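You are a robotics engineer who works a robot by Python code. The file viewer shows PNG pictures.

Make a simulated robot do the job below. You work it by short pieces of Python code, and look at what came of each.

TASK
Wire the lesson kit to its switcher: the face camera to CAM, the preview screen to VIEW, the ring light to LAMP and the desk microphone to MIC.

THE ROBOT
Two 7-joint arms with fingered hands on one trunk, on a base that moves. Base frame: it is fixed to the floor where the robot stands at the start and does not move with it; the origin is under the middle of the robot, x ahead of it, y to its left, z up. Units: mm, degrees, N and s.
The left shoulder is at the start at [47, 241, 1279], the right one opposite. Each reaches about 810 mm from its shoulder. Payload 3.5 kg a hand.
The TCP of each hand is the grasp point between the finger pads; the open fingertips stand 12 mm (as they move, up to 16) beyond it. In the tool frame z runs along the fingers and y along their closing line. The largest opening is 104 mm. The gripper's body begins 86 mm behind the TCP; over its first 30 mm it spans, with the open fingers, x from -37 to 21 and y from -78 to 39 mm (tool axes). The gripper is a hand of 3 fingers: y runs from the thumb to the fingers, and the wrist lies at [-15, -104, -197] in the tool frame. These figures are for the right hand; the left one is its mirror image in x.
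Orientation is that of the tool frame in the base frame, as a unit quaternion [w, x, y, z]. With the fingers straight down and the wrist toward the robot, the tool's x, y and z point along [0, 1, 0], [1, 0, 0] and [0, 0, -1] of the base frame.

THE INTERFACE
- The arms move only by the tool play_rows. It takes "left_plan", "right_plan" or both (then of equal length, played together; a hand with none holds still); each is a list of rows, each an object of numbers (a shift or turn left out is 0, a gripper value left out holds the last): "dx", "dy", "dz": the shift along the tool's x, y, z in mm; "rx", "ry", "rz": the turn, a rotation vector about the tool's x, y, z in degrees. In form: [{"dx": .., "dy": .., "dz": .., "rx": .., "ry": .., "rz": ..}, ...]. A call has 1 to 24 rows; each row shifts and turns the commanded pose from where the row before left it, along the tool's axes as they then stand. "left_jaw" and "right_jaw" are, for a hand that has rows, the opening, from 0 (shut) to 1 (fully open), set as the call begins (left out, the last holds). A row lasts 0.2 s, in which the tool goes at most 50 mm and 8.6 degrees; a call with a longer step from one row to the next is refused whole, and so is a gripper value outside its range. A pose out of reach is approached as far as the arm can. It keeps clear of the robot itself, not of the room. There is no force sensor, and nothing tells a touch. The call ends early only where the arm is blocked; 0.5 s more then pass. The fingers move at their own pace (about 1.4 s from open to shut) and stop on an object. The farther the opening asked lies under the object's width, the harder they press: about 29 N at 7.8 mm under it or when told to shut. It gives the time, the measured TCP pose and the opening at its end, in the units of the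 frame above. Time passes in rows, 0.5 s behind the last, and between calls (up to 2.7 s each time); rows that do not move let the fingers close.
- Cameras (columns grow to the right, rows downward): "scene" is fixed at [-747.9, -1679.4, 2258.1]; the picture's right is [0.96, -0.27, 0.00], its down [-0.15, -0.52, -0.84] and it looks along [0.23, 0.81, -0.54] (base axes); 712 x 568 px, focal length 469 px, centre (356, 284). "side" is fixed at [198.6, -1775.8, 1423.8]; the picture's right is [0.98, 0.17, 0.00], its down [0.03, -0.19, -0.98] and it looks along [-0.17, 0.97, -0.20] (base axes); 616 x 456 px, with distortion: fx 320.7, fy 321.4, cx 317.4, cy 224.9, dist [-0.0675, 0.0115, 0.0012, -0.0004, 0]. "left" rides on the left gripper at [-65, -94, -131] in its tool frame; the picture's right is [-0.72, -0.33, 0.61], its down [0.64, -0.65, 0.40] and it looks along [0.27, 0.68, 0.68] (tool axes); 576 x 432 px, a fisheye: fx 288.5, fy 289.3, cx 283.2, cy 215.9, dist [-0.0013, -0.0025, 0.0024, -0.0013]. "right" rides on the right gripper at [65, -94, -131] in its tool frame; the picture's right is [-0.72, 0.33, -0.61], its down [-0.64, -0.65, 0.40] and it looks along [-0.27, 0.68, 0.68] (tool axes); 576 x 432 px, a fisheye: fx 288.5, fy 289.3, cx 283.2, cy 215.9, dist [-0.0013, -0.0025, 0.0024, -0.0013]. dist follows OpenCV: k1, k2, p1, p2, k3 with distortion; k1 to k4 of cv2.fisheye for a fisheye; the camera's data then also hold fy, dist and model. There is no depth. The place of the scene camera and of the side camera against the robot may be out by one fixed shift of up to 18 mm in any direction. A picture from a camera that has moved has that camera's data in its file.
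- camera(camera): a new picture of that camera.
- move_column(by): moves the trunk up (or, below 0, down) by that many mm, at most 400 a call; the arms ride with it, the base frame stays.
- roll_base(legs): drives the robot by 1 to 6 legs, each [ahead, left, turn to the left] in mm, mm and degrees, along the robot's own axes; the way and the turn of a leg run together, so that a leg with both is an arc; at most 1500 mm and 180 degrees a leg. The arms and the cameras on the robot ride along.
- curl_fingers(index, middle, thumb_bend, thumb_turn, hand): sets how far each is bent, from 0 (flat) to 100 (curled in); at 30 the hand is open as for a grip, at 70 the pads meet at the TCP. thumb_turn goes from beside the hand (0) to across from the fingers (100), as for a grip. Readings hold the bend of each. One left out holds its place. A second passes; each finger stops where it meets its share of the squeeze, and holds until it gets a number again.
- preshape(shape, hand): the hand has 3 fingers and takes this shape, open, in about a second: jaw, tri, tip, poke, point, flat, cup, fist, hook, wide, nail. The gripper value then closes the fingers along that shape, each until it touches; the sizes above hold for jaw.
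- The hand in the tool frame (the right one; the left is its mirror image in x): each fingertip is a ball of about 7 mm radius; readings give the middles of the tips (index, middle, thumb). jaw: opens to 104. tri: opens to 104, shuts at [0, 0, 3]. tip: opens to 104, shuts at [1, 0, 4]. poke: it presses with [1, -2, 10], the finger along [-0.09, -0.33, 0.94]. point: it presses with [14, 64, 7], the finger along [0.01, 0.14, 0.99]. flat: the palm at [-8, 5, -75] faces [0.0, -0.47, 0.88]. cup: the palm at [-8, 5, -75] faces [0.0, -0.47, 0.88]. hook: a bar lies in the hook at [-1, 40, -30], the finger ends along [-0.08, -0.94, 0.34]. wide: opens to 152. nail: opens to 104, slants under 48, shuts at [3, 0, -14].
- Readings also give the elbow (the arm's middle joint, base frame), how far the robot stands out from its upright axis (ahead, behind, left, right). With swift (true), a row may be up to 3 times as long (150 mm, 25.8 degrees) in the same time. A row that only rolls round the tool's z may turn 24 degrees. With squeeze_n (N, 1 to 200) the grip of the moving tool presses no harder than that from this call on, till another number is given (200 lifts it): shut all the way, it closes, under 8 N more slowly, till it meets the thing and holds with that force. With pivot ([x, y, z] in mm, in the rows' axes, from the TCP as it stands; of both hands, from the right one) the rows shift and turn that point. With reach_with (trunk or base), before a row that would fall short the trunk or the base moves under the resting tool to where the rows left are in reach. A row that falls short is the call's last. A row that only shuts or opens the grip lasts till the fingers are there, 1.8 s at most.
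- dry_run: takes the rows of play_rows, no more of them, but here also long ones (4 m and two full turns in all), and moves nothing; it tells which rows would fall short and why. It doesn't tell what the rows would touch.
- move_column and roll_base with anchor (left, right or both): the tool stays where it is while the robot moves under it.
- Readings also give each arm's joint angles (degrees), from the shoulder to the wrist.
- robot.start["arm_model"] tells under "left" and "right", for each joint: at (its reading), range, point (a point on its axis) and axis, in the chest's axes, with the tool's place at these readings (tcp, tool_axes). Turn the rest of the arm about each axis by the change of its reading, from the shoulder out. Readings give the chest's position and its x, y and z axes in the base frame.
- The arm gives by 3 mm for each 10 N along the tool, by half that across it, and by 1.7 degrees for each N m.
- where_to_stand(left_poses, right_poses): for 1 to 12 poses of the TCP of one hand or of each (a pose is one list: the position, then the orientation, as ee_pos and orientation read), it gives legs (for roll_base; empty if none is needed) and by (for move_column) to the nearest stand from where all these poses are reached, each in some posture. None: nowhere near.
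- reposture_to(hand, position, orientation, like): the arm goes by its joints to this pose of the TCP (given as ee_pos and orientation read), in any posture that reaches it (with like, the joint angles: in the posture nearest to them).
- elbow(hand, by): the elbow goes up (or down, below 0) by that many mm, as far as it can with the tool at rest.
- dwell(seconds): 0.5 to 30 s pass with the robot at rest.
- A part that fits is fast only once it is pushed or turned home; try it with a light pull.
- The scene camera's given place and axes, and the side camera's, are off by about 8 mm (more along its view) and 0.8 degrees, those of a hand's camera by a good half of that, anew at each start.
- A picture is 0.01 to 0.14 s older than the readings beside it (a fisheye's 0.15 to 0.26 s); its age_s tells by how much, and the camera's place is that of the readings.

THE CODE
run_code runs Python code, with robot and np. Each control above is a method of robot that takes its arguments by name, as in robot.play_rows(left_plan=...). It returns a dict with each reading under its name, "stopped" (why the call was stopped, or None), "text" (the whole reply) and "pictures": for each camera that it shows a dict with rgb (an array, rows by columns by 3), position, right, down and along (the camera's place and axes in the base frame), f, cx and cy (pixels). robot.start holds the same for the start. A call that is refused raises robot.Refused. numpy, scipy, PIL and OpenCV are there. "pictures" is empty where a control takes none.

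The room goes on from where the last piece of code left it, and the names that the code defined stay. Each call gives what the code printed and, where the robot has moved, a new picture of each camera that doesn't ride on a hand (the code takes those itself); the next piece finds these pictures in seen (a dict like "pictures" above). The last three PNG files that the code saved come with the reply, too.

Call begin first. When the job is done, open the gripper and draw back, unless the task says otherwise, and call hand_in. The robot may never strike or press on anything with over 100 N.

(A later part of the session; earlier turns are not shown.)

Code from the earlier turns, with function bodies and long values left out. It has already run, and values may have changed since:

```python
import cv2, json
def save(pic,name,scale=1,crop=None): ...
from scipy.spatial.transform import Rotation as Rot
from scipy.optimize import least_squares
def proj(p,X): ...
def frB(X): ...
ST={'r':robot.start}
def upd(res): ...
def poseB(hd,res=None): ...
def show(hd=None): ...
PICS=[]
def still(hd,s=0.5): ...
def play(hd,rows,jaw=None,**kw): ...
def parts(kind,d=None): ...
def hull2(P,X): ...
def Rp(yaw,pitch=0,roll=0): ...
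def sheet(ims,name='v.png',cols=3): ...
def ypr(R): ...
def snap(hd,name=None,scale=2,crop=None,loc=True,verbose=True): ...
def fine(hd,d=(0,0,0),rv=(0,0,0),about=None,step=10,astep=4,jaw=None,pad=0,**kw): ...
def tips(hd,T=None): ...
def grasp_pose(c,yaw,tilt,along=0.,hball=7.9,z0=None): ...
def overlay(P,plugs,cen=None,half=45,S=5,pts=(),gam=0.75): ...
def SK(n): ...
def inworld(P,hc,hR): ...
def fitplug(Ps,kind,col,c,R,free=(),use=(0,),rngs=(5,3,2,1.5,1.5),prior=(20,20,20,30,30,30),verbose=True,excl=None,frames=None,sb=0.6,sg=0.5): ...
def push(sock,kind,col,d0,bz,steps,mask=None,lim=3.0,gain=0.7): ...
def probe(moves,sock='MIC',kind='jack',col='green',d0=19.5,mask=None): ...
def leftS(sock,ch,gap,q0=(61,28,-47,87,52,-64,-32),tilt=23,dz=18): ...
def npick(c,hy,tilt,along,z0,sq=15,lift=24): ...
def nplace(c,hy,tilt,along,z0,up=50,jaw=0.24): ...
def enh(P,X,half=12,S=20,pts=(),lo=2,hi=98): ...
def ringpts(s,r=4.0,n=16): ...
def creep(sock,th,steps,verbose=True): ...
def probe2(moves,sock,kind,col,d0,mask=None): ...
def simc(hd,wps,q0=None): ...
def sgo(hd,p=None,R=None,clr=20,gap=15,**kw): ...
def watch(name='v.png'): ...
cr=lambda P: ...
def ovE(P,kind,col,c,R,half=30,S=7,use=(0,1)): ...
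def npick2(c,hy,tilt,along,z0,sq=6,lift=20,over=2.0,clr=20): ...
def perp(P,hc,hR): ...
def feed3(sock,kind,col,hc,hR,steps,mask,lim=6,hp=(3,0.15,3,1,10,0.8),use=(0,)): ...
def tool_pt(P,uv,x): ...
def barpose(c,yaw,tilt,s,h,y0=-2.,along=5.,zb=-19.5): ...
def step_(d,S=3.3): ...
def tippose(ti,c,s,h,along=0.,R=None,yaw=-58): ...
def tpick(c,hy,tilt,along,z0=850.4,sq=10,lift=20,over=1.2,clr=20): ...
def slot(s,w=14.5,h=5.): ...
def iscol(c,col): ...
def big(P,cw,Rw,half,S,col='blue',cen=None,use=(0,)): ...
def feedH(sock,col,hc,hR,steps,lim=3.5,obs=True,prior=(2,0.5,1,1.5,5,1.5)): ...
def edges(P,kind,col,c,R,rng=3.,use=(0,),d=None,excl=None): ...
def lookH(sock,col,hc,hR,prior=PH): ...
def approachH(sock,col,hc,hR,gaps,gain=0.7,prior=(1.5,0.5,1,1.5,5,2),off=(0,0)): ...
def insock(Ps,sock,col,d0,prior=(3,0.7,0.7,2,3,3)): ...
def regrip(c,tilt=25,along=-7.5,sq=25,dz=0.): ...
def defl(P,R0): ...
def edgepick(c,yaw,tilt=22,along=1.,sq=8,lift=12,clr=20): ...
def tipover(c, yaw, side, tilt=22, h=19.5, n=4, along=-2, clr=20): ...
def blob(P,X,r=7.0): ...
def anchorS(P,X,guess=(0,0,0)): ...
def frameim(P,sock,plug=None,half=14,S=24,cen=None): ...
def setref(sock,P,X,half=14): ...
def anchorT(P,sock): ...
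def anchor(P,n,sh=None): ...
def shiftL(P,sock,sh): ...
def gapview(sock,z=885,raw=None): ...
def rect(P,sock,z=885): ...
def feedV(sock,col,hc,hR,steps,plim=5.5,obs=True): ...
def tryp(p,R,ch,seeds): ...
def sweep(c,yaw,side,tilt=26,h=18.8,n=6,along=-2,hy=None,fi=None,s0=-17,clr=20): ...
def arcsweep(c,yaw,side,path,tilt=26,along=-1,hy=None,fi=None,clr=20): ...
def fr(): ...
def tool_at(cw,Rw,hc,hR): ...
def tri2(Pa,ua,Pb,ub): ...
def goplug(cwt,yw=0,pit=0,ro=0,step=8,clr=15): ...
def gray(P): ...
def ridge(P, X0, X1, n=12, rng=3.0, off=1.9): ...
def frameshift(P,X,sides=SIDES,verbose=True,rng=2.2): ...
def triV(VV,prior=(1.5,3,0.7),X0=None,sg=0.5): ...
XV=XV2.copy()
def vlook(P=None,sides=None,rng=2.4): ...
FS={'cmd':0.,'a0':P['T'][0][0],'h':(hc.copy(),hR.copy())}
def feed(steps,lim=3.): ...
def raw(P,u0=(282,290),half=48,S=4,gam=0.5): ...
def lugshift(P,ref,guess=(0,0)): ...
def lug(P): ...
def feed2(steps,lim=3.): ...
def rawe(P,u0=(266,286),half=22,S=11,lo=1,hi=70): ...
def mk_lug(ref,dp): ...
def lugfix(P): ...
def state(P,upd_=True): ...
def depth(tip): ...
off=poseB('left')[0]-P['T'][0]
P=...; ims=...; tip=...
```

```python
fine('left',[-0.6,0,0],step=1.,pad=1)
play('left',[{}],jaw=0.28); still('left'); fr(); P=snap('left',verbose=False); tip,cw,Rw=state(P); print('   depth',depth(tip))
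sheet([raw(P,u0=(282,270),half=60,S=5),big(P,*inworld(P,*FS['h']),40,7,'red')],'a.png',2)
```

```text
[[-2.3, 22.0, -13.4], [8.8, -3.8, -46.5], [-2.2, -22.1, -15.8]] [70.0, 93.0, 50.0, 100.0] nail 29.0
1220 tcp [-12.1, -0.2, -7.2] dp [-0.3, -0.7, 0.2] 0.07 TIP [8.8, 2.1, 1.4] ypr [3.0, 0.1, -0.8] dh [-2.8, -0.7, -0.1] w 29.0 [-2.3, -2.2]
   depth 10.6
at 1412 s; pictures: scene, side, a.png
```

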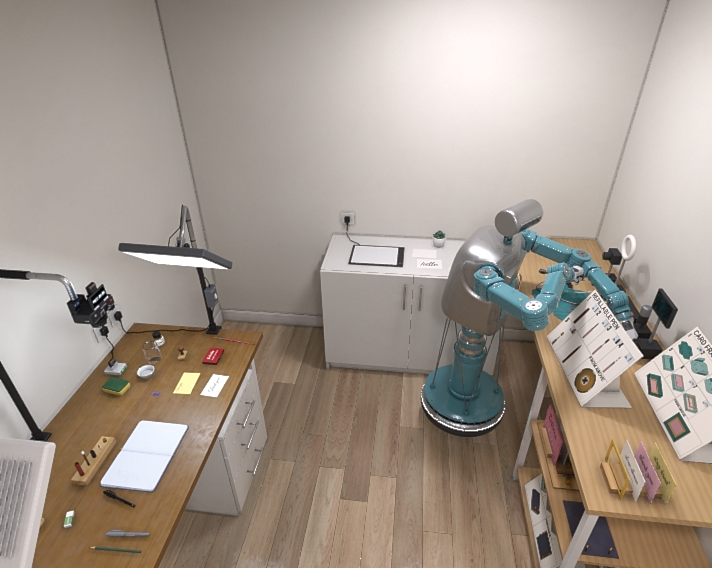

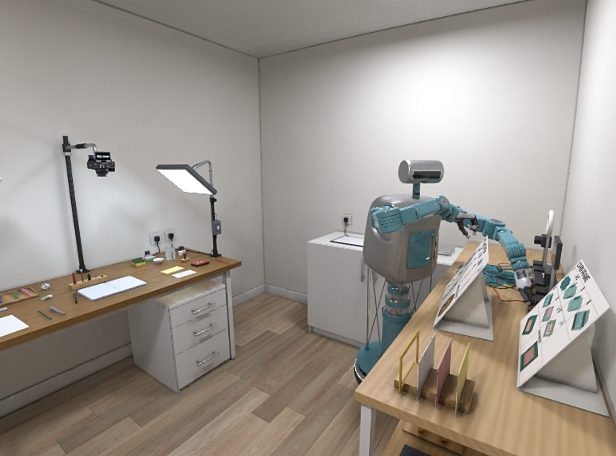

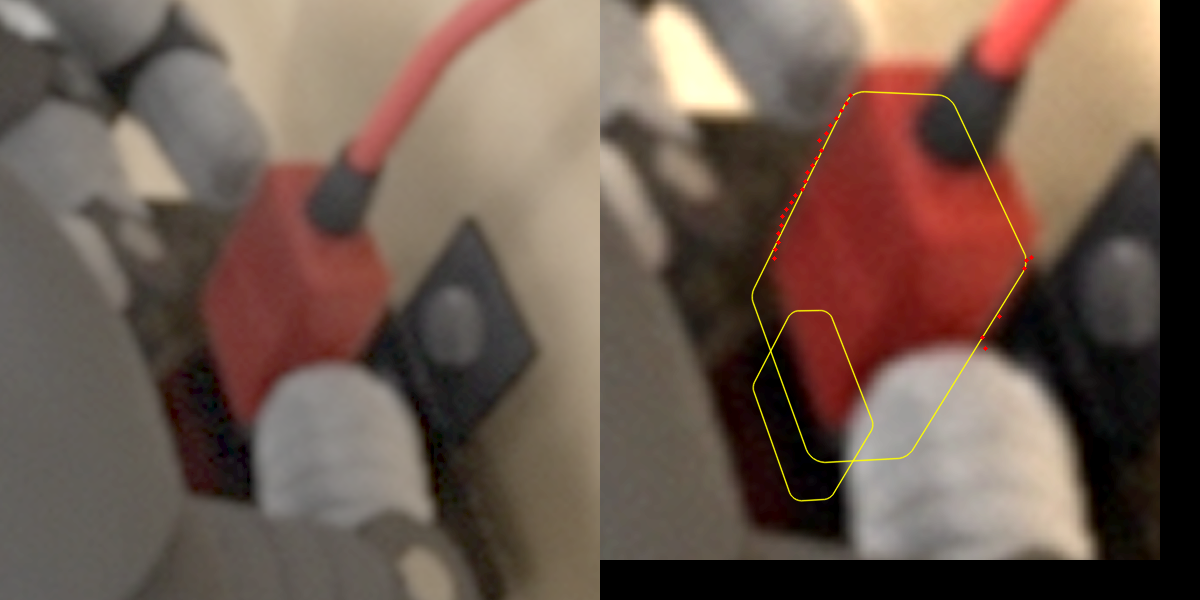

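```python
def wfit(P,c0=None,R0=None,uselug=True,prior=(3,0.6,0.6,2,4,4)):
    P['ex']=None; dp,r=lugfix(P) if uselug else (np.zeros(3),0)
    if r>0.2: dp=np.zeros(3)
    c0=XV+[4.7-23.75,0,0] if c0 is None else c0; R0=Rp(0,1,0) if R0 is None else R0
    c_,R_,_=fitplug([P],'hdmi','red',c0-dp,R0,prior=prior,rngs=(4,3,2,1.5,1.5),verbose=False); tip=c_+dp+R_[:,0]*23.75-XV
    print(P['id'],'tcp',(P['T'][0]+dp-XV).round(1).tolist(),'dp',dp.round(1).tolist(),round(r,2),'TIP',tip.round(1).tolist(),'depth',depth(tip),'c',(c_+dp-XV).round(1).tolist(),ypr(R_),'n',len(edges(P,'hdmi','red',c_,R_,1.5,(0,))))
    return c_+dp,R_,big(P,c_,R_,40,6,'red')
cV,RVp,im=wfit(P); ims=[im]
fine('left',[-7,0,0],step=3); fine('left',[-6,0,26],step=6,pad=1); P=snap('left',verbose=False); cV,RVp,im=wfit(P); ims.append(im)
fine('left',[-6,0,14],step=6,pad=1)
upd(robot.preshape(shape='tip',hand='left')); play('left',[{}],jaw=0.3); still('left'); fr(); P=snap('left',verbose=False); cV,RVp,im=wfit(P); ims.append(im)
sheet(ims,'a.png',3); save(P,'b.png',2); show('left')
```

```text
1220 tcp [-12.1, -0.2, -7.2] dp [-0.3, -0.7, 0.2] 0.07 TIP [6.2, -1.2, -0.1] depth 5.2 c [-17.5, -0.5, 0.6] [-1.7, -1.7, -0.7] n 55
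1221 tcp [-25.5, 1.3, 16.9] dp [0.1, 2.0, -1.3] 0.09 TIP [6.5, -1.1, -1.2] depth 4.9 c [-17.2, -0.3, 0.4] [-2.0, -3.9, -1.5] n 56
[[-0.1, 22.3, 3.6], [8.8, -3.8, -46.5], [0.1, -22.7, 3.3]] [58.0, 93.0, 59.0, 100.0] tip 30.0
1222 tcp [-31.6, 0.4, 31.8] dp [0.1, 0.5, -0.2] 0.06 TIP [6.3, -0.4, -1.6] depth 5.0 c [-17.4, -0.0, 0.0] [-0.9, -4.0, -1.7] n 67
left B [ 943.4 -131.8  911.9] x [0.897, 0.041, 0.441] y [0.032, -0.999, 0.027] z [0.441, -0.01, -0.897] w 30.0 J [91.5, 11.9, -88.9, 66.6, 62.1, -44.5, -8.5] elbow [ 784.6  243.4 1116.3]
t 1418.1 baseB [329.4 149.2] hdg -24.1 chest [ 382.4  122.6 1159.6] tilt 9.6 [-255.0, 499.0]
at 1418 s; pictures: scene, side, a.png, b.png
```

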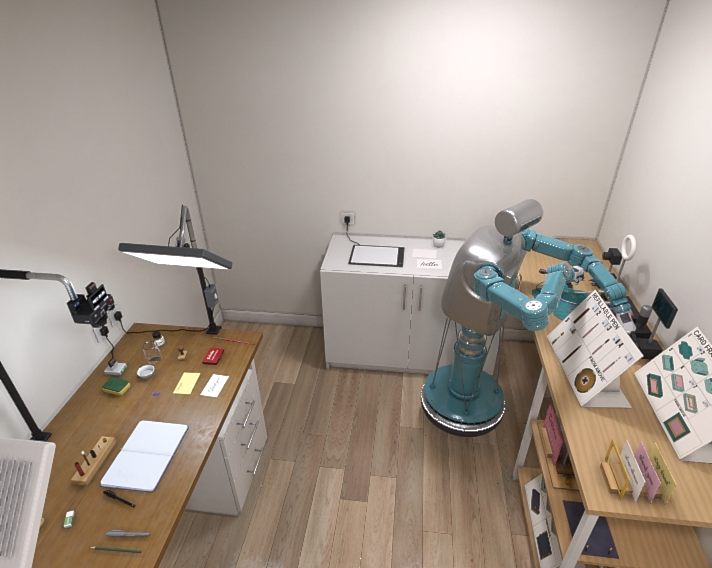

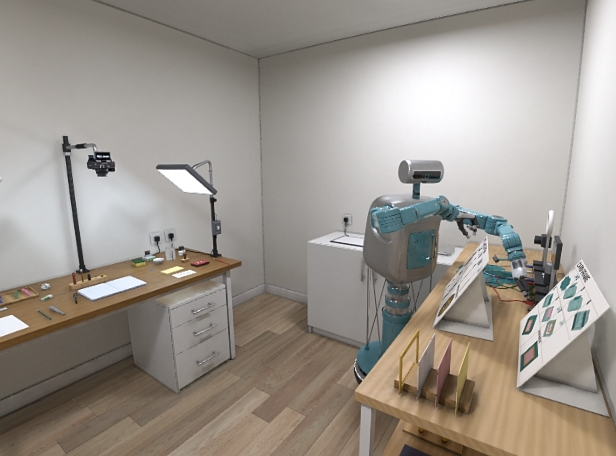

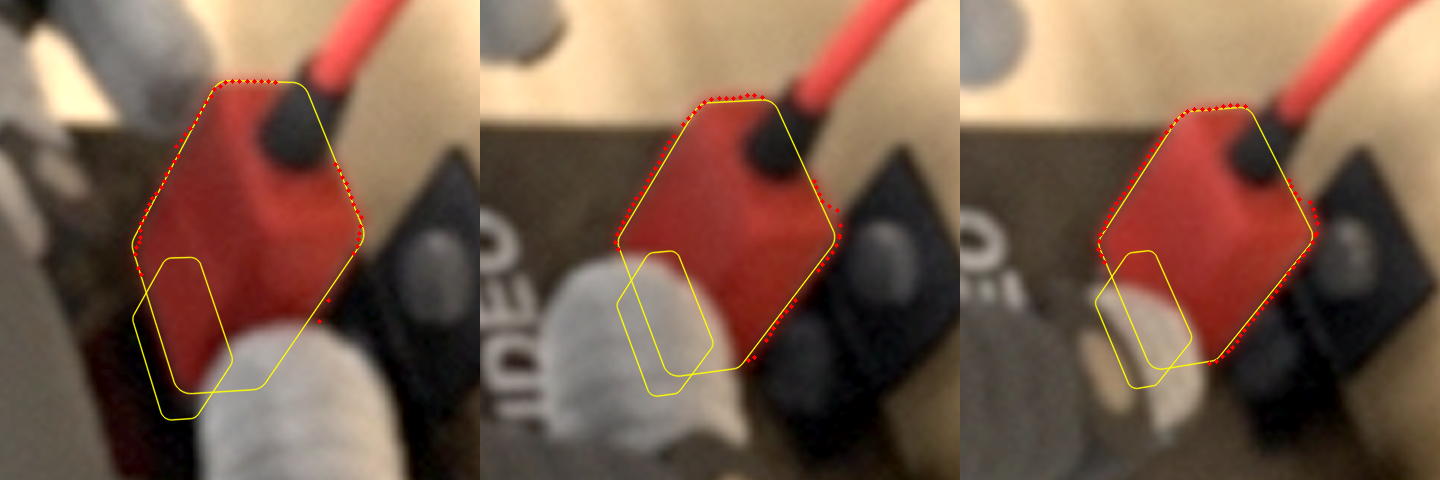

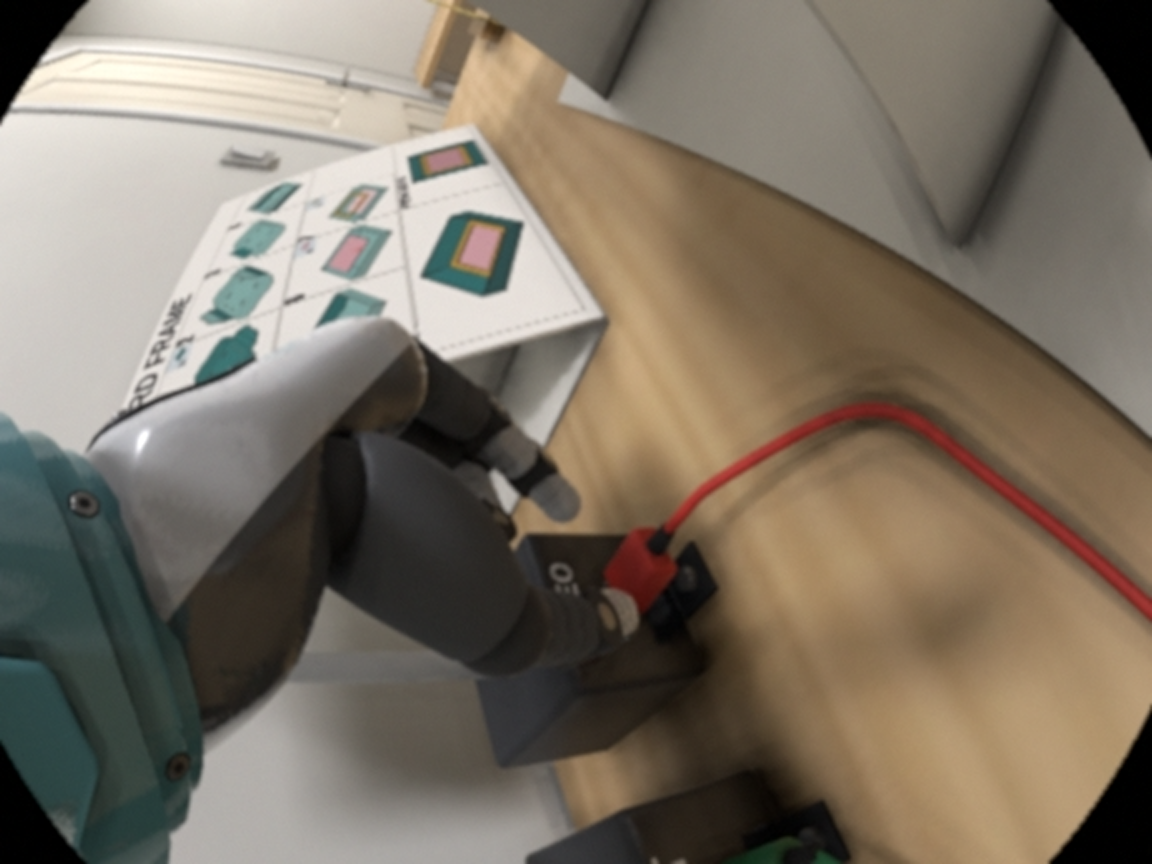

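```python
cV=XV+np.array([-18.2,0.3,0.4]); p_,R_=grasp_pose(cV,0,24,along=-7.5,hball=0.,z0=cV[2]); print(p_-XV,simc('left',[(p_+[-2,0,16],R_),(p_,R_),(p_+[12,0,0],R_)]))
def vservo(p,R,n=2,tol=0.5):
    for i in range(n+1):
        P=snap('left',verbose=False); dp,r=lugfix(P); dp=dp if r<0.2 else dp*0; d=np.array(p)-P['T'][0]-dp; rv=np.degrees(Rot.from_matrix(R@P['T'][1].T).as_rotvec()); print('  err',d.round(1).tolist(),rv.round(1).tolist(),dp.round(1).tolist(),round(r,2))
        if i==n or (np.linalg.norm(d)<tol and np.linalg.norm(rv)<0.4): return P
        fine('left',d*(1 if np.linalg.norm(d)>2 else 0.7),rv,step=4,pad=2)
sgo('left',p_+[-2,0,16],R_,step=8,clr=12); vservo(p_+[0,0,9],R_,n=1); P=vservo(p_,R_,n=3)
c_,R1_,im=wfit(P,c0=cV,R0=Rp(-1,-3,-1)); dp,_=lugfix(P); print(((tips('left',P['T'])+dp-c_)).round(1).tolist())
sheet([im,raw(P,u0=(290,275),half=60,S=4)],'a.png',2)
```

```text
[-26.8  -0.3   3.9] (0.002861195633876118, (13, 'scrbox', 11), np.float64(82.02206491886182), array([ 88.8,   8.1, -87.2,  54.6,  71.2, -42.4, -22.8]))
  err [1.6, 0.2, -8.5] [0.0, -0.2, 0.1] [0.4, 0.4, 0.1] 0.08
  err [0.9, -1.0, 1.1] [-0.1, 0.2, 0.1] [-0.4, -0.1, -0.3] 0.05
  err [0.9, -1.0, -8.0] [-0.1, 0.2, 0.1] [-0.4, -0.1, -0.3] 0.05
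  err [-1.2, 0.1, -0.4] [-0.0, 0.2, 0.1] [0.4, 0.6, -0.0] 0.04
  err [0.0, 0.2, -0.3] [-0.0, -0.3, -0.4] [0.2, 0.5, -0.1] 0.03
  err [0.0, 0.3, 0.3] [0.1, -0.2, 0.1] [-0.2, -0.3, 0.1] 0.03
1228 tcp [-26.8, -0.6, 3.6] dp [-0.2, -0.3, 0.1] 0.03 TIP [5.8, -0.5, -1.0] depth 4.7 c [-17.8, 0.1, 0.7] [-1.5, -4.2, -1.9] n 53
[[-7.7, -23.0, -0.4], [-19.7, 3.2, 49.0], [-7.5, 22.0, -0.1]]
at 1423 s; pictures: scene, side, a.png
```

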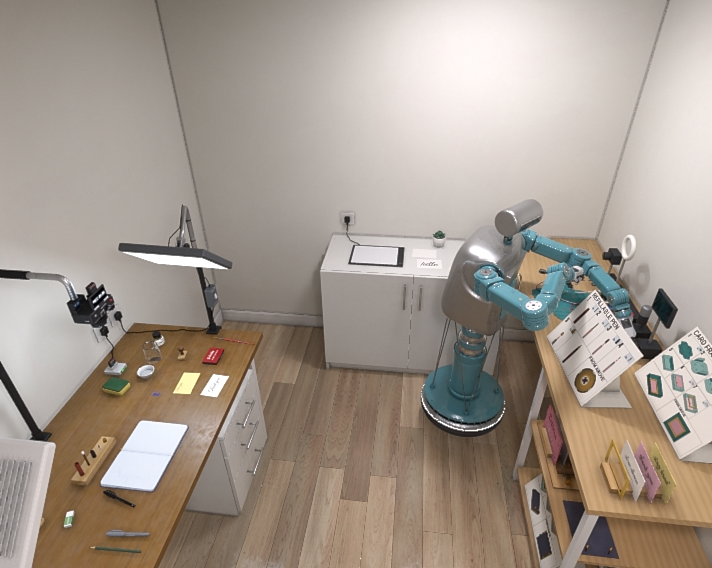

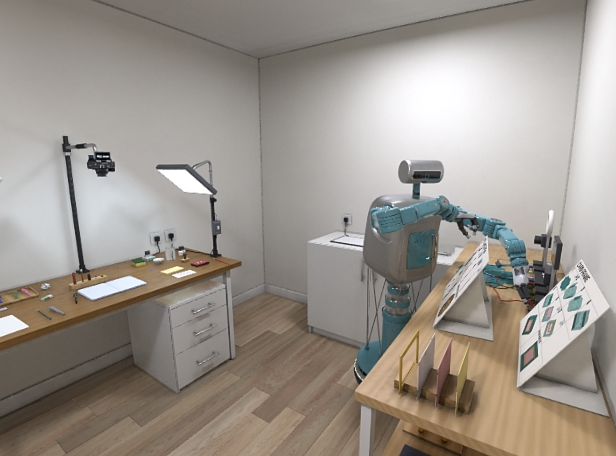

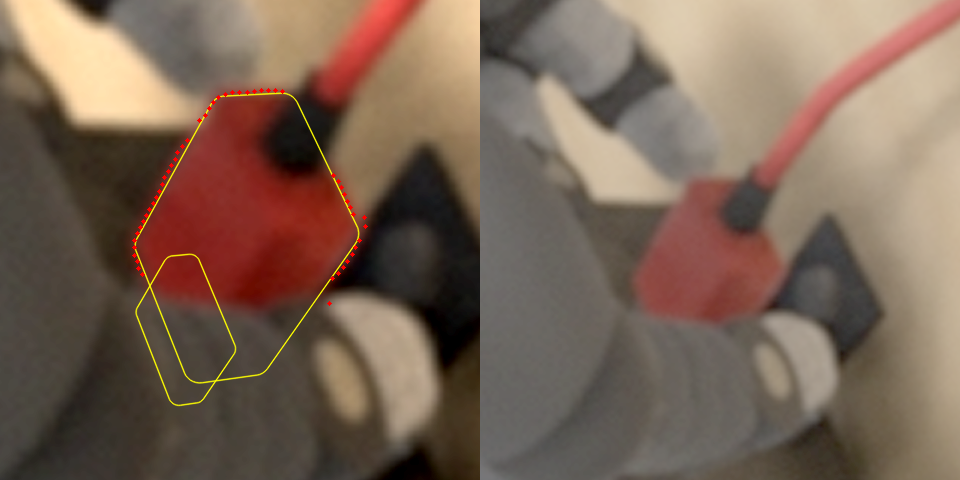

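```python
fine('left',[0.3,0.6,0.2],step=1,pad=1)
play('left',[{}],jaw=0.,squeeze_n=25); still('left'); fr(); P=snap('left',verbose=False)
c_,R1_,im=wfit(P,c0=c_,R0=R1_); dp,_=lugfix(P); print(((tips('left',P['T'])+dp-c_)).round(1).tolist())
T=P['T']; hc,hR=T[1].T@(c_-dp-T[0]),T[1].T@R1_; FS['h']=(hc.copy(),hR.copy()); FS['cmd']=0.; FS['a0']=(T[0]+dp)[0]
sheet([im,raw(P,u0=(290,275),half=60,S=4)],'a.png',2)
```

```text
[[-2.4, 14.3, 3.6], [7.6, -3.2, -53.8], [0.6, -14.0, 2.5]] [64.0, 97.0, 65.0, 100.0] tip 15.1
1229 tcp [-25.4, 1.2, 3.9] dp [0.2, 0.3, -0.1] 0.05 TIP [4.9, -2.0, -1.0] depth 2.9 c [-18.7, 0.2, 0.5] [-5.3, -3.6, -1.9] n 44
[[-7.4, -13.3, -0.9], [-21.4, 4.2, 55.7], [-5.2, 15.0, 1.3]]
at 1425 s; pictures: scene, side, a.png
```

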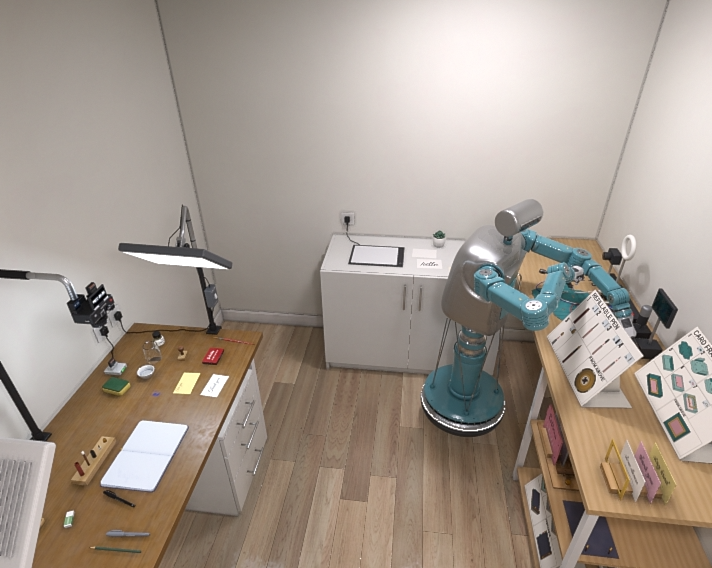

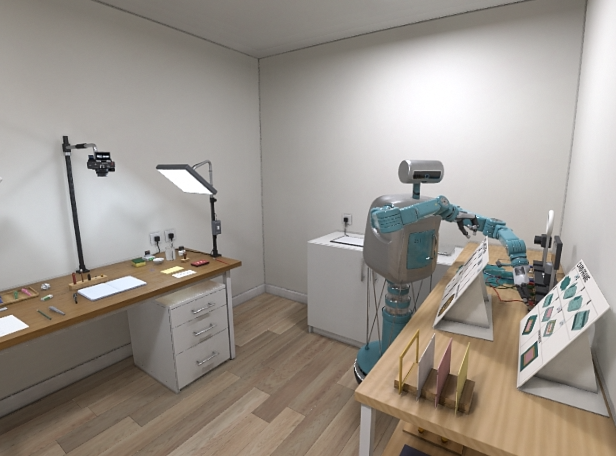

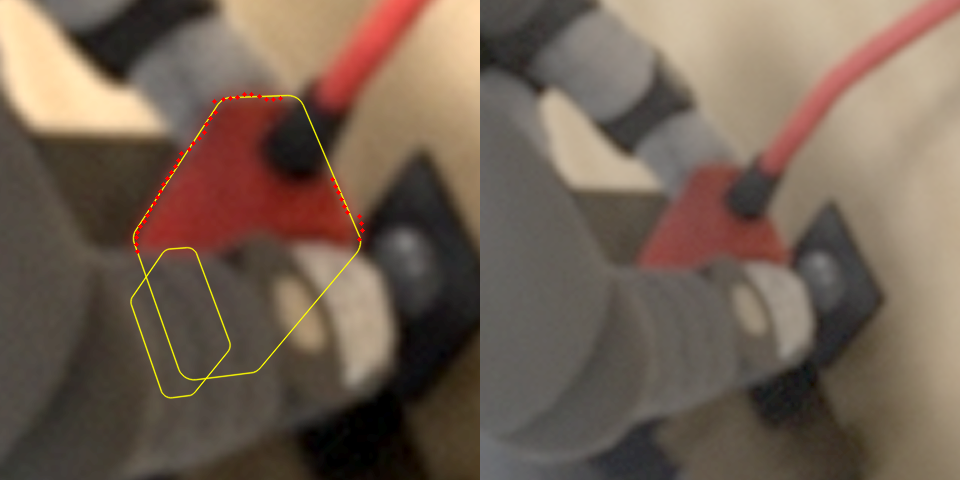

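```python
def push(steps,lim=9.):
    ims=[]
    for s in steps:
        s=list(s) if np.ndim(s) else [s,0,0]
        res=fine('left',s,step=1.,pad=2); FS['cmd']+=s[0]; P=snap('left',verbose=False); tip,cw,Rw=state(P); dp,_=lugfix(P); lag=FS['cmd']-((P['T'][0]+dp)[0]-FS['a0'])
        print('    ',s,'cmd',round(FS['cmd'],1),'lag',round(lag,1),'depth',depth(tip),'centre',(cw-XV).round(1).tolist(),res['stopped']); ims.append(np.vstack([raw(P,u0=(290,275),half=50,S=4)]))
        if res['stopped'] or lag>lim or ST['r']['left_width']<10: print('stop'); break
    return P,ims
P,ims=push([[1.0,-1.0,-0.7],[1.2,-0.4,-0.4],[1.3,0,0]]); sheet(ims,'a.png',4)
```

```text
1230 tcp [-25.0, -0.8, 3.7] dp [0.2, 0.5, -0.1] 0.07 TIP [4.6, -3.9, -2.4] ypr [-4.8, -6.2, -1.7] dh [-0.6, -0.1, -0.3] w 15.0 [-0.8, -2.4]
     [1.0, -1.0, -0.7] cmd 1.0 lag 0.7 depth 0.6 centre [-19.0, -1.9, 0.1] None
1231 tcp [-24.3, -1.7, 2.6] dp [0.5, 0.5, 0.1] 0.06 TIP [5.2, -4.8, -3.8] ypr [-4.8, -6.5, -2.6] dh [-0.7, -0.1, -0.4] w 14.8 [-0.8, -2.4]
     [1.2, -0.4, -0.4] cmd 2.2 lag 1.1 depth -0.1 centre [-18.3, -2.8, -1.1] None
1232 tcp [-24.3, -1.3, 2.6] dp [0.4, 0.6, -0.1] 0.07 TIP [5.5, -3.8, -3.1] ypr [-3.9, -4.7, -3.3] dh [-0.4, 0.1, -0.4] w 14.8 [-0.8, -2.4]
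     [1.3, 0, 0] cmd 3.5 lag 2.5 depth 1.2 centre [-18.1, -2.2, -1.2] None
at 1428 s; pictures: scene, side, a.png
```

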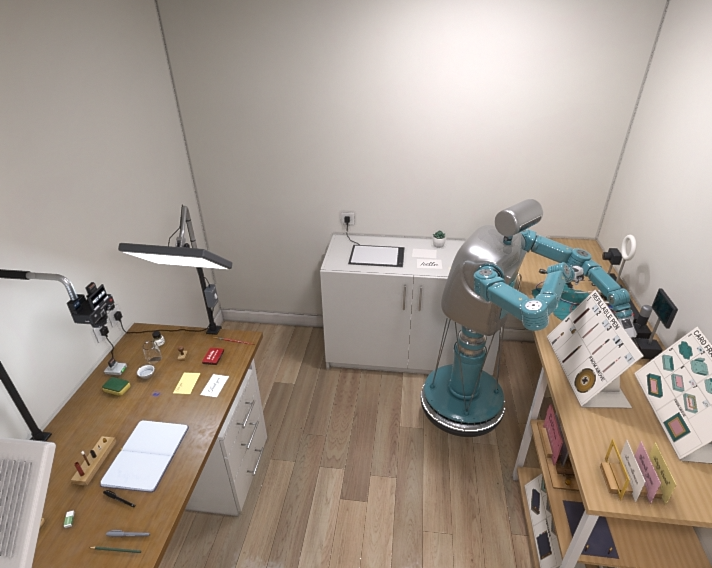

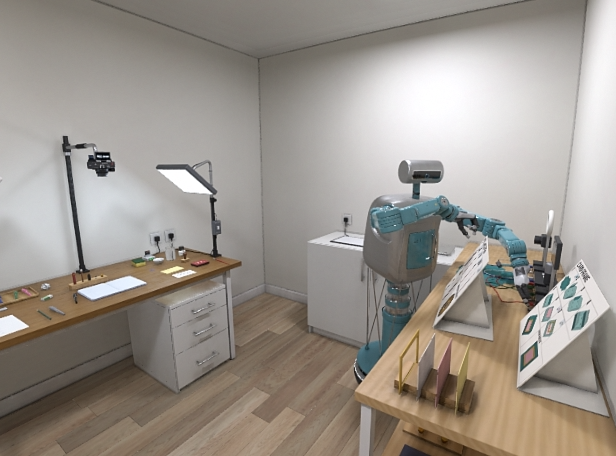

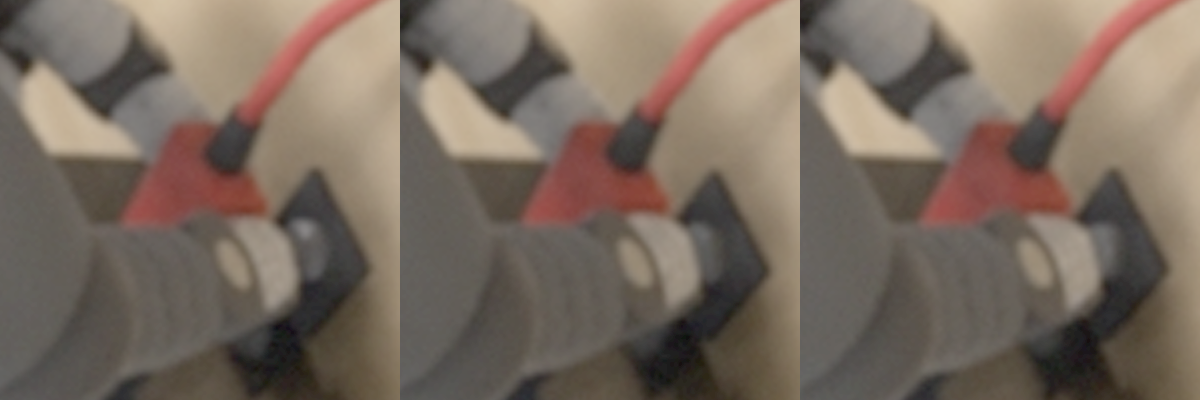

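```python
def boxim(P,half=34,S=7,X=None,lo=1,hi=97,plug=None):
    dp,r=lugfix(P); X=XV+[-14,0,0] if X is None else X; u=proj(P,frB(X-dp)); im=rawe(P,u0=u,half=half,S=S,lo=lo,hi=hi)
    if plug is not None:
        o_=u-half; p_=parts('hdmi')[0]; idx,uv=hull2(P,plug[0]-dp+p_@plug[1].T); cv2.polylines(im,[np.round((uv[idx]-o_)*S*16).astype(np.int32)],True,(255,255,0),1,cv2.LINE_AA,4)
    return im
ref=(XV+[5.5-23.75,0,0.3],Rp(0,0,0))
sheet([boxim(PICS[i],plug=ref) for i in (1219,1220,1227,1228,1229,1230,1231,1232)],'a.png',4)
```

```text
at 1428 s; pictures: a.png
```

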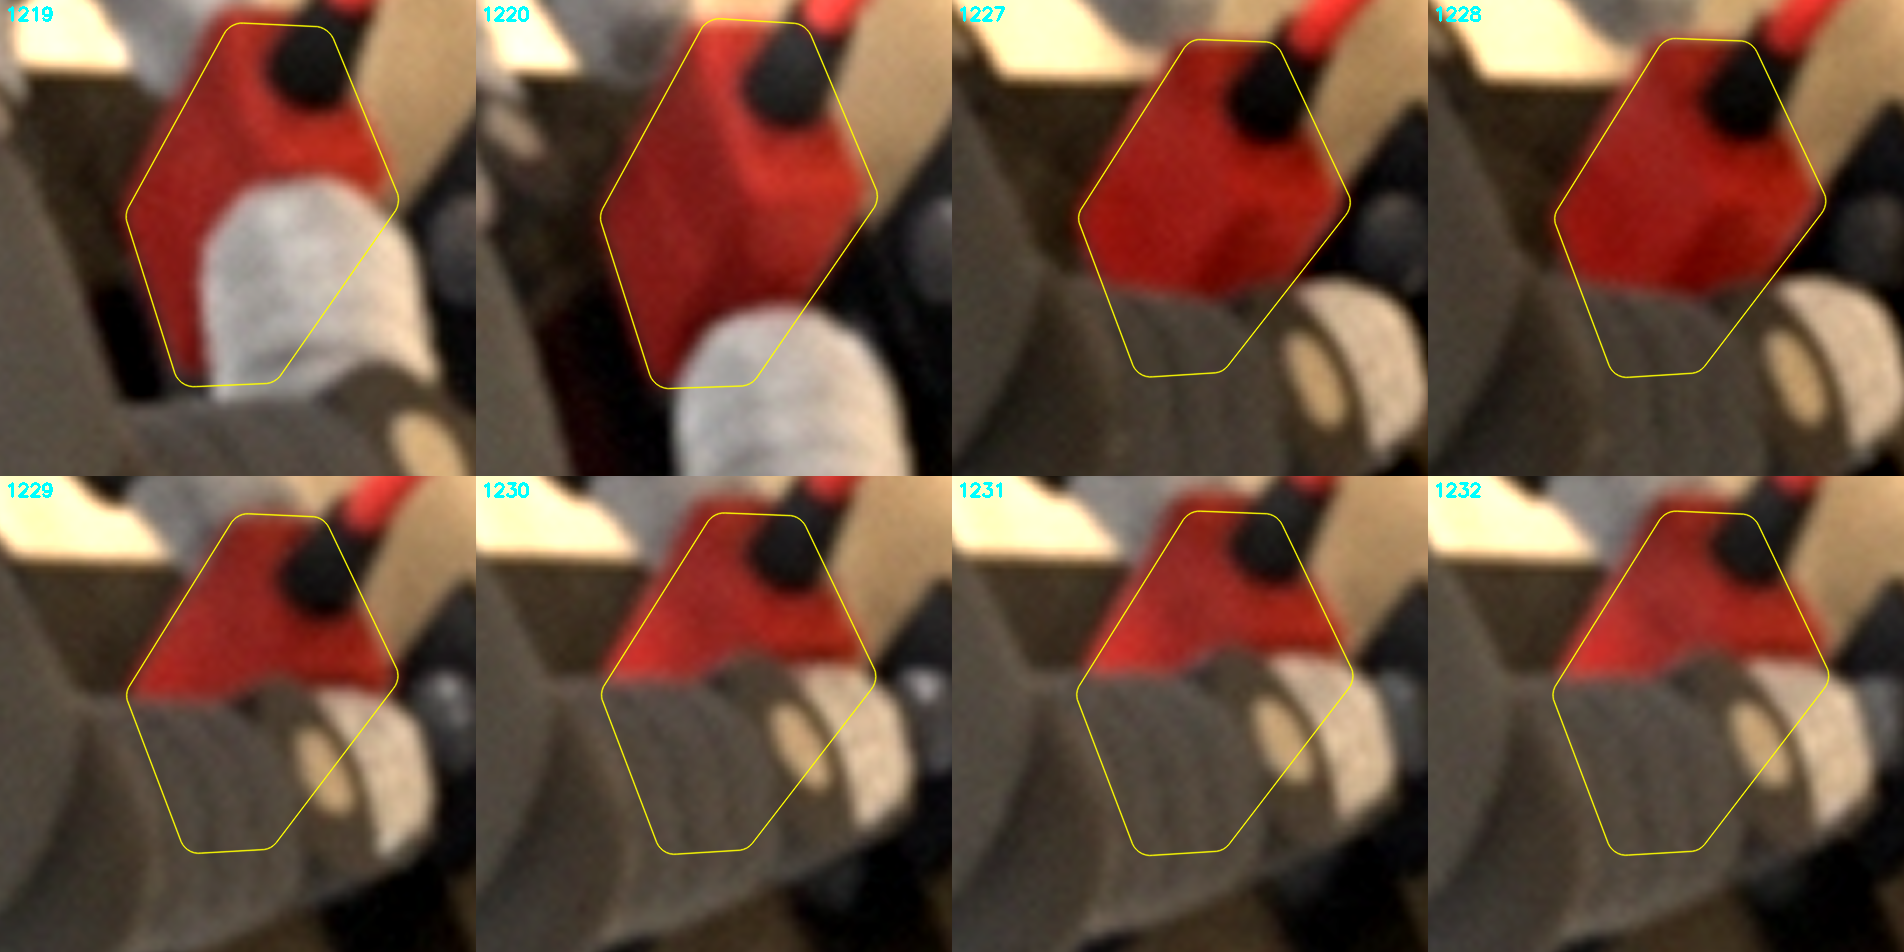

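```python
def pivfit(P,x0=(5.5,0,0),verbose=True,ylim=None):
    dp,r=lugfix(P); P['ex']=None; ps=parts('hdmi'); x=np.array(list(x0)+[0.],float)
    def pose_(x):
        R=Rp(x[1],x[2],0); return XV+[2.5,0,0.3]-dp+R[:,0]*(x[0]-2.5-23.75),R
    for rng in (3.5,2.5,1.5):
        c,R=pose_(x); E=edges(P,'hdmi','red',c,R,rng,(0,))
        if ylim is not None: E=[e for e in E if e[5][1]<ylim]
        X=np.array([ps[k][i]*(1-t)+ps[k][j]*t for k,i,j,t,n,u in E]); N=np.array([e[4] for e in E]); U=np.array([e[5] for e in E])
        def f(x):
            c,R=pose_(x); return np.r_[(((proj(P,frB(c+X@R.T))-U)*N).sum(1)+x[3])/0.4,x[3]/0.5,x[1]/5,x[2]/2]
        s=least_squares(f,x,loss='soft_l1',f_scale=1.); x=s.x
    if verbose: print(P['id'],'depth,yaw,pitch,bias',x.round(1).tolist(),'sd',np.sqrt(np.diag(np.linalg.inv(s.jac.T@s.jac))).round(1).tolist(),'n',len(E),'tcp',(P['T'][0]+dp-XV).round(1).tolist(),'w',ST['r']['left_width'],P['tips'][[0,2],0].tolist())
    c,R=pose_(x); return x,c+dp,R
for i in (1219,1220,1221,1222,1227,1228): pivfit(PICS[i])
for i in (1229,1230,1231,1232): pivfit(PICS[i],ylim=276.5)
fine('left',[0.4,1.6,0.4],step=1.,pad=2); FS['cmd']+=0.4; P=snap('left',verbose=False); x,c_,R1_=pivfit(P,ylim=276.5)
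sheet([boxim(P,plug=ref),boxim(P,plug=(c_,R1_))],'a.png',2)
```

```text
1219 depth,yaw,pitch,bias [5.6, 4.6, -0.3, -0.1] sd [0.3, 0.9, 0.5, 0.1] n 55 tcp [-16.3, -1.8, -7.2] w 14.8 [-3.3, -3.6]
1220 depth,yaw,pitch,bias [5.1, -1.8, -2.9, 0.2] sd [0.3, 0.7, 0.5, 0.1] n 59 tcp [-12.1, -0.2, -7.2] w 14.8 [-2.3, -2.2]
1221 depth,yaw,pitch,bias [5.0, -2.1, -3.4, 0.5] sd [0.6, 0.8, 0.9, 0.1] n 60 tcp [-25.5, 1.3, 16.9] w 14.8 [-2.3, -2.2]
1222 depth,yaw,pitch,bias [4.9, -2.4, -2.9, 0.3] sd [0.4, 0.6, 0.8, 0.1] n 67 tcp [-31.6, 0.4, 31.8] w 14.8 [-0.1, 0.1]
1227 depth,yaw,pitch,bias [5.2, -1.4, -2.9, 0.3] sd [0.4, 0.7, 0.6, 0.1] n 50 tcp [-26.8, -0.5, 4.2] w 14.8 [-0.1, 0.1]
1228 depth,yaw,pitch,bias [5.1, -1.5, -2.8, 0.3] sd [0.3, 0.6, 0.6, 0.1] n 53 tcp [-26.8, -0.6, 3.6] w 14.8 [-0.1, 0.1]
1229 depth,yaw,pitch,bias [5.8, -0.6, -1.1, 0.0] sd [0.9, 2.0, 1.5, 0.2] n 35 tcp [-25.4, 1.2, 3.9] w 14.8 [-2.4, 0.6]
1230 depth,yaw,pitch,bias [3.7, 0.3, -3.7, 0.2] sd [1.2, 2.3, 1.7, 0.2] n 36 tcp [-25.0, -0.8, 3.7] w 14.8 [-0.8, -2.4]
1231 depth,yaw,pitch,bias [4.5, 1.8, -1.6, 0.4] sd [0.9, 2.1, 1.5, 0.3] n 35 tcp [-24.3, -1.7, 2.6] w 14.8 [-0.8, -2.4]
1232 depth,yaw,pitch,bias [4.7, 1.0, -0.8, 0.6] sd [0.8, 1.8, 1.3, 0.2] n 35 tcp [-24.3, -1.3, 2.6] w 14.8 [-0.8, -2.4]
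1233 depth,yaw,pitch,bias [4.5, 0.2, -1.8, 0.8] sd [0.9, 2.0, 1.4, 0.3] n 36 tcp [-25.4, -0.1, 3.9] w 14.8 [-0.8, -2.4]
at 1428 s; pictures: scene, side, a.png
```

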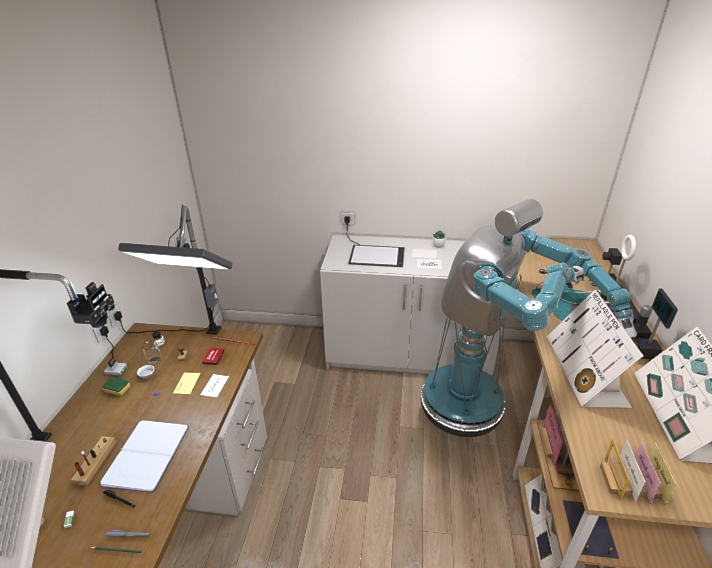

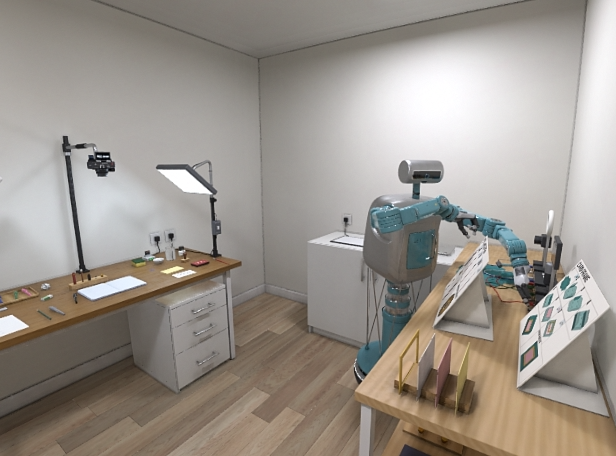

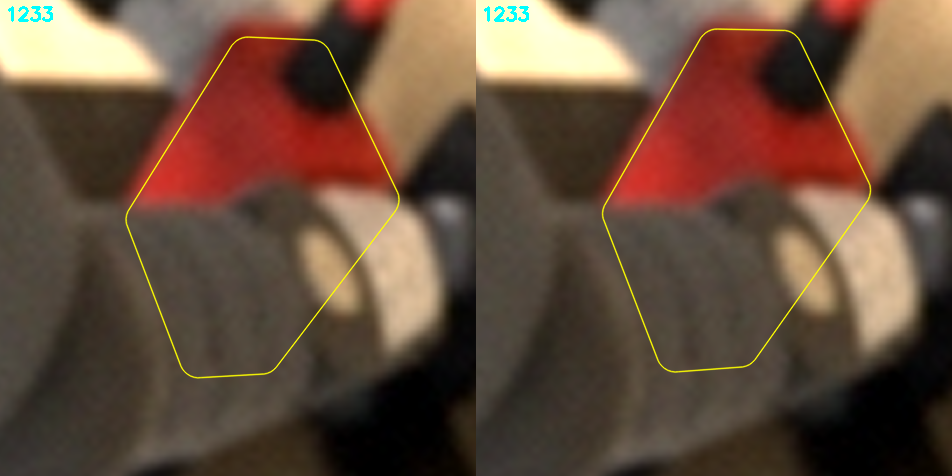

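```python
def push(steps,lim=10.):
    ims=[]
    for s in steps:
        s=list(s) if np.ndim(s) else [s,0,0]
        res=fine('left',s,step=1.,pad=2); FS['cmd']+=s[0]; P=snap('left',verbose=False); x,cw,Rw=pivfit(P,x0=FS.get('x',(5.2,0,0)),ylim=276.5); FS['x']=(x[0],0,0); dp,_=lugfix(P); lag=FS['cmd']-((P['T'][0]+dp)[0]-FS['a0'])
        print('    ',s,'cmd',round(FS['cmd'],1),'lag',round(lag,1),'kin',(P['T'][0]-XV).round(1).tolist(),res['stopped']); ims.append(boxim(P,plug=ref,S=5.5))
        if res['stopped'] or lag>lim or ST['r']['left_width']<10: print('stop'); break
    return P,ims
P,ims=push([[1.0,1.1,0],[1.3,0.6,0],[1.3,0.6,0]]); sheet(ims,'a.png',5)
```

```text
1234 depth,yaw,pitch,bias [5.4, 1.5, -0.6, 0.3] sd [0.7, 1.8, 1.3, 0.2] n 36 tcp [-24.6, 0.2, 3.7] w 14.8 [-0.8, -1.3]
     [1.0, 1.1, 0] cmd 4.9 lag 4.2 kin [-24.4, 0.8, 3.5] None
1235 depth,yaw,pitch,bias [4.9, 0.7, -1.9, 0.1] sd [0.8, 1.9, 1.4, 0.2] n 38 tcp [-24.1, 0.3, 3.8] w 14.9 [-0.8, -2.4]
     [1.3, 0.6, 0] cmd 6.2 lag 4.9 kin [-24.4, 0.1, 3.6] None
1236 depth,yaw,pitch,bias [4.7, -0.4, -3.6, 0.2] sd [1.0, 2.2, 1.6, 0.2] n 38 tcp [-23.3, -0.2, 4.1] w 14.9 [-0.8, -2.4]
     [1.3, 0.6, 0] cmd 7.5 lag 5.4 kin [-23.1, 0.5, 3.7] None
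at 1431 s; pictures: scene, side, a.png
```

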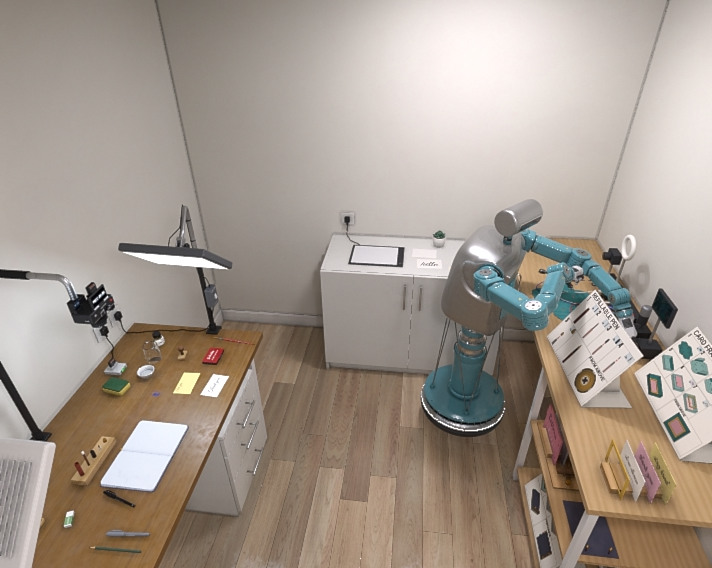

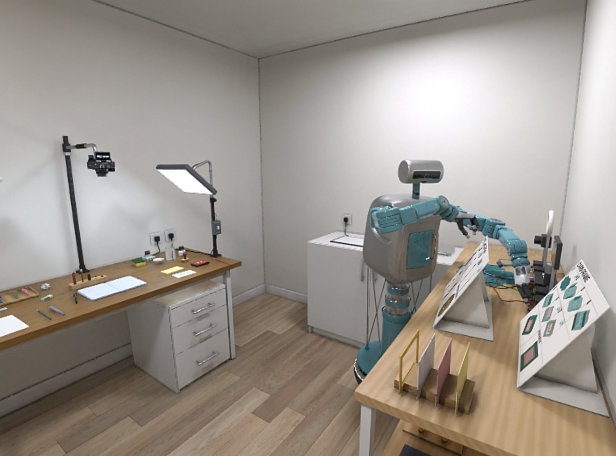

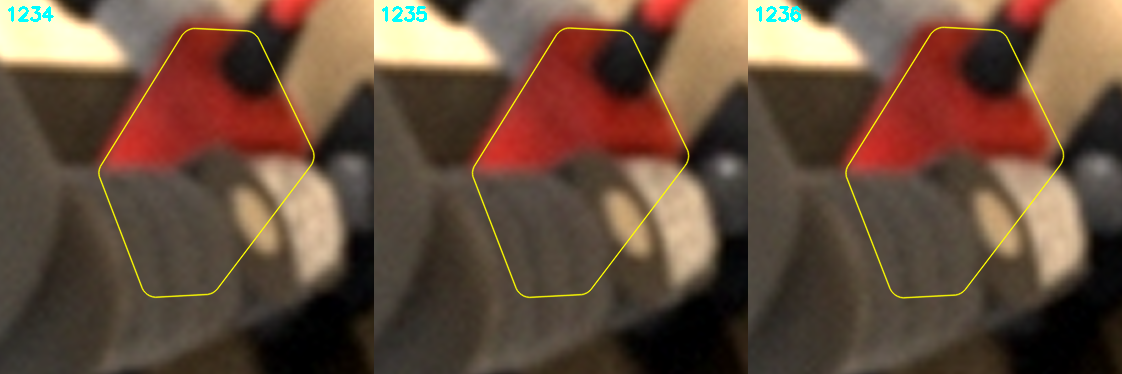

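```python
P,ims=push([[1.2,0.7,-0.4],[1.2,0.6,-0.3],[1.2,0.5,-0.1]],lim=8.5); sheet(ims,'a.png',5)
```

```text
1237 depth,yaw,pitch,bias [5.1, -0.7, -2.8, 0.1] sd [0.8, 1.8, 1.3, 0.2] n 38 tcp [-23.2, 0.3, 3.9] w 14.9 [-2.5, -2.4]
     [1.2, 0.7, -0.4] cmd 8.7 lag 6.5 kin [-23.8, 0.3, 3.3] None
1238 depth,yaw,pitch,bias [6.1, -0.2, -1.6, 0.4] sd [0.8, 1.8, 1.3, 0.2] n 37 tcp [-23.3, 0.9, 4.2] w 14.9 [-2.5, -2.4]
     [1.2, 0.6, -0.3] cmd 9.9 lag 7.8 kin [-22.9, 1.2, 4.3] None
1239 depth,yaw,pitch,bias [6.1, -1.1, -0.9, 0.2] sd [0.8, 1.8, 1.4, 0.2] n 37 tcp [-23.0, 1.2, 3.7] w 14.8 [-2.5, -1.5]
     [1.2, 0.5, -0.1] cmd 11.1 lag 8.7 kin [-23.2, 0.8, 3.9] None
stop
at 1434 s; pictures: scene, side, a.png
```

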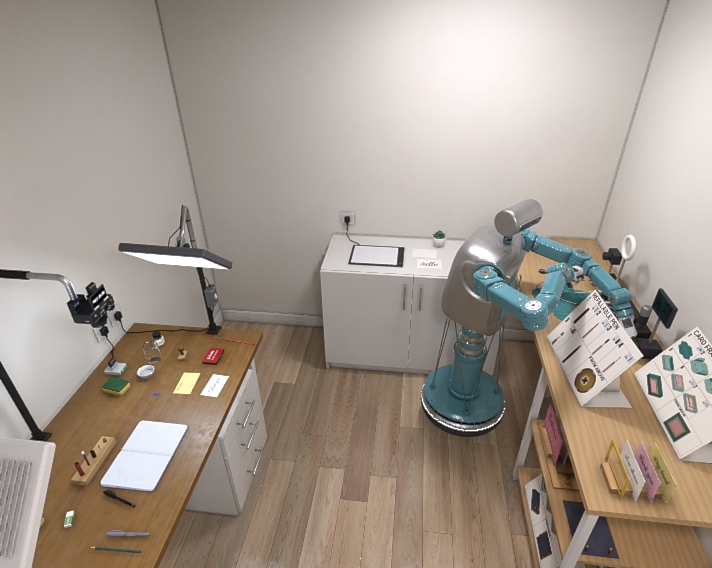

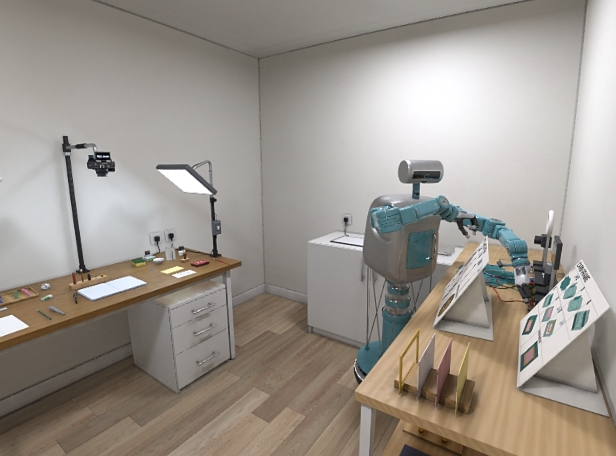

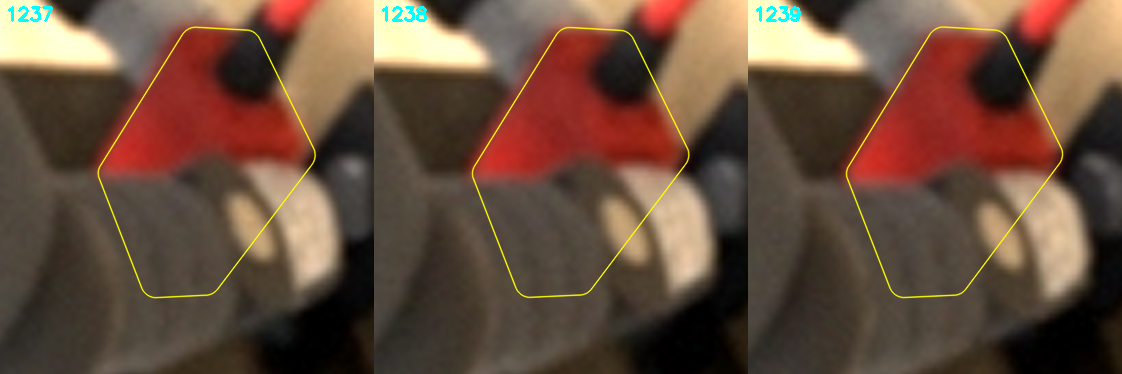

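```python
ims=[]
for k in range(3):
    a_=FS['x'][0]; P,im=push([[1.1,0.3,-0.1]],lim=11.5); ims+=im
    dp,_=lugfix(P)
    if (P['T'][0]+dp-XV)[0]>-21.2 or FS['x'][0]>8: break
sheet(ims,'a.png',5)
```

```text
1240 depth,yaw,pitch,bias [6.2, -1.7, -0.7, 0.2] sd [0.8, 1.7, 1.4, 0.2] n 37 tcp [-22.8, 1.5, 3.6] w 14.8 [-2.5, -1.5]
     [1.1, 0.3, -0.1] cmd 12.2 lag 9.6 kin [-22.3, 1.5, 3.9] None
1241 depth,yaw,pitch,bias [8.1, -3.6, 0.7, 0.2] sd [0.7, 1.7, 1.4, 0.2] n 39 tcp [-20.8, 2.0, 2.8] w 14.8 [-2.5, -1.5]
     [1.1, 0.3, -0.1] cmd 13.3 lag 8.8 kin [-21.0, 2.0, 2.7] None
at 1436 s; pictures: scene, side, a.png
```

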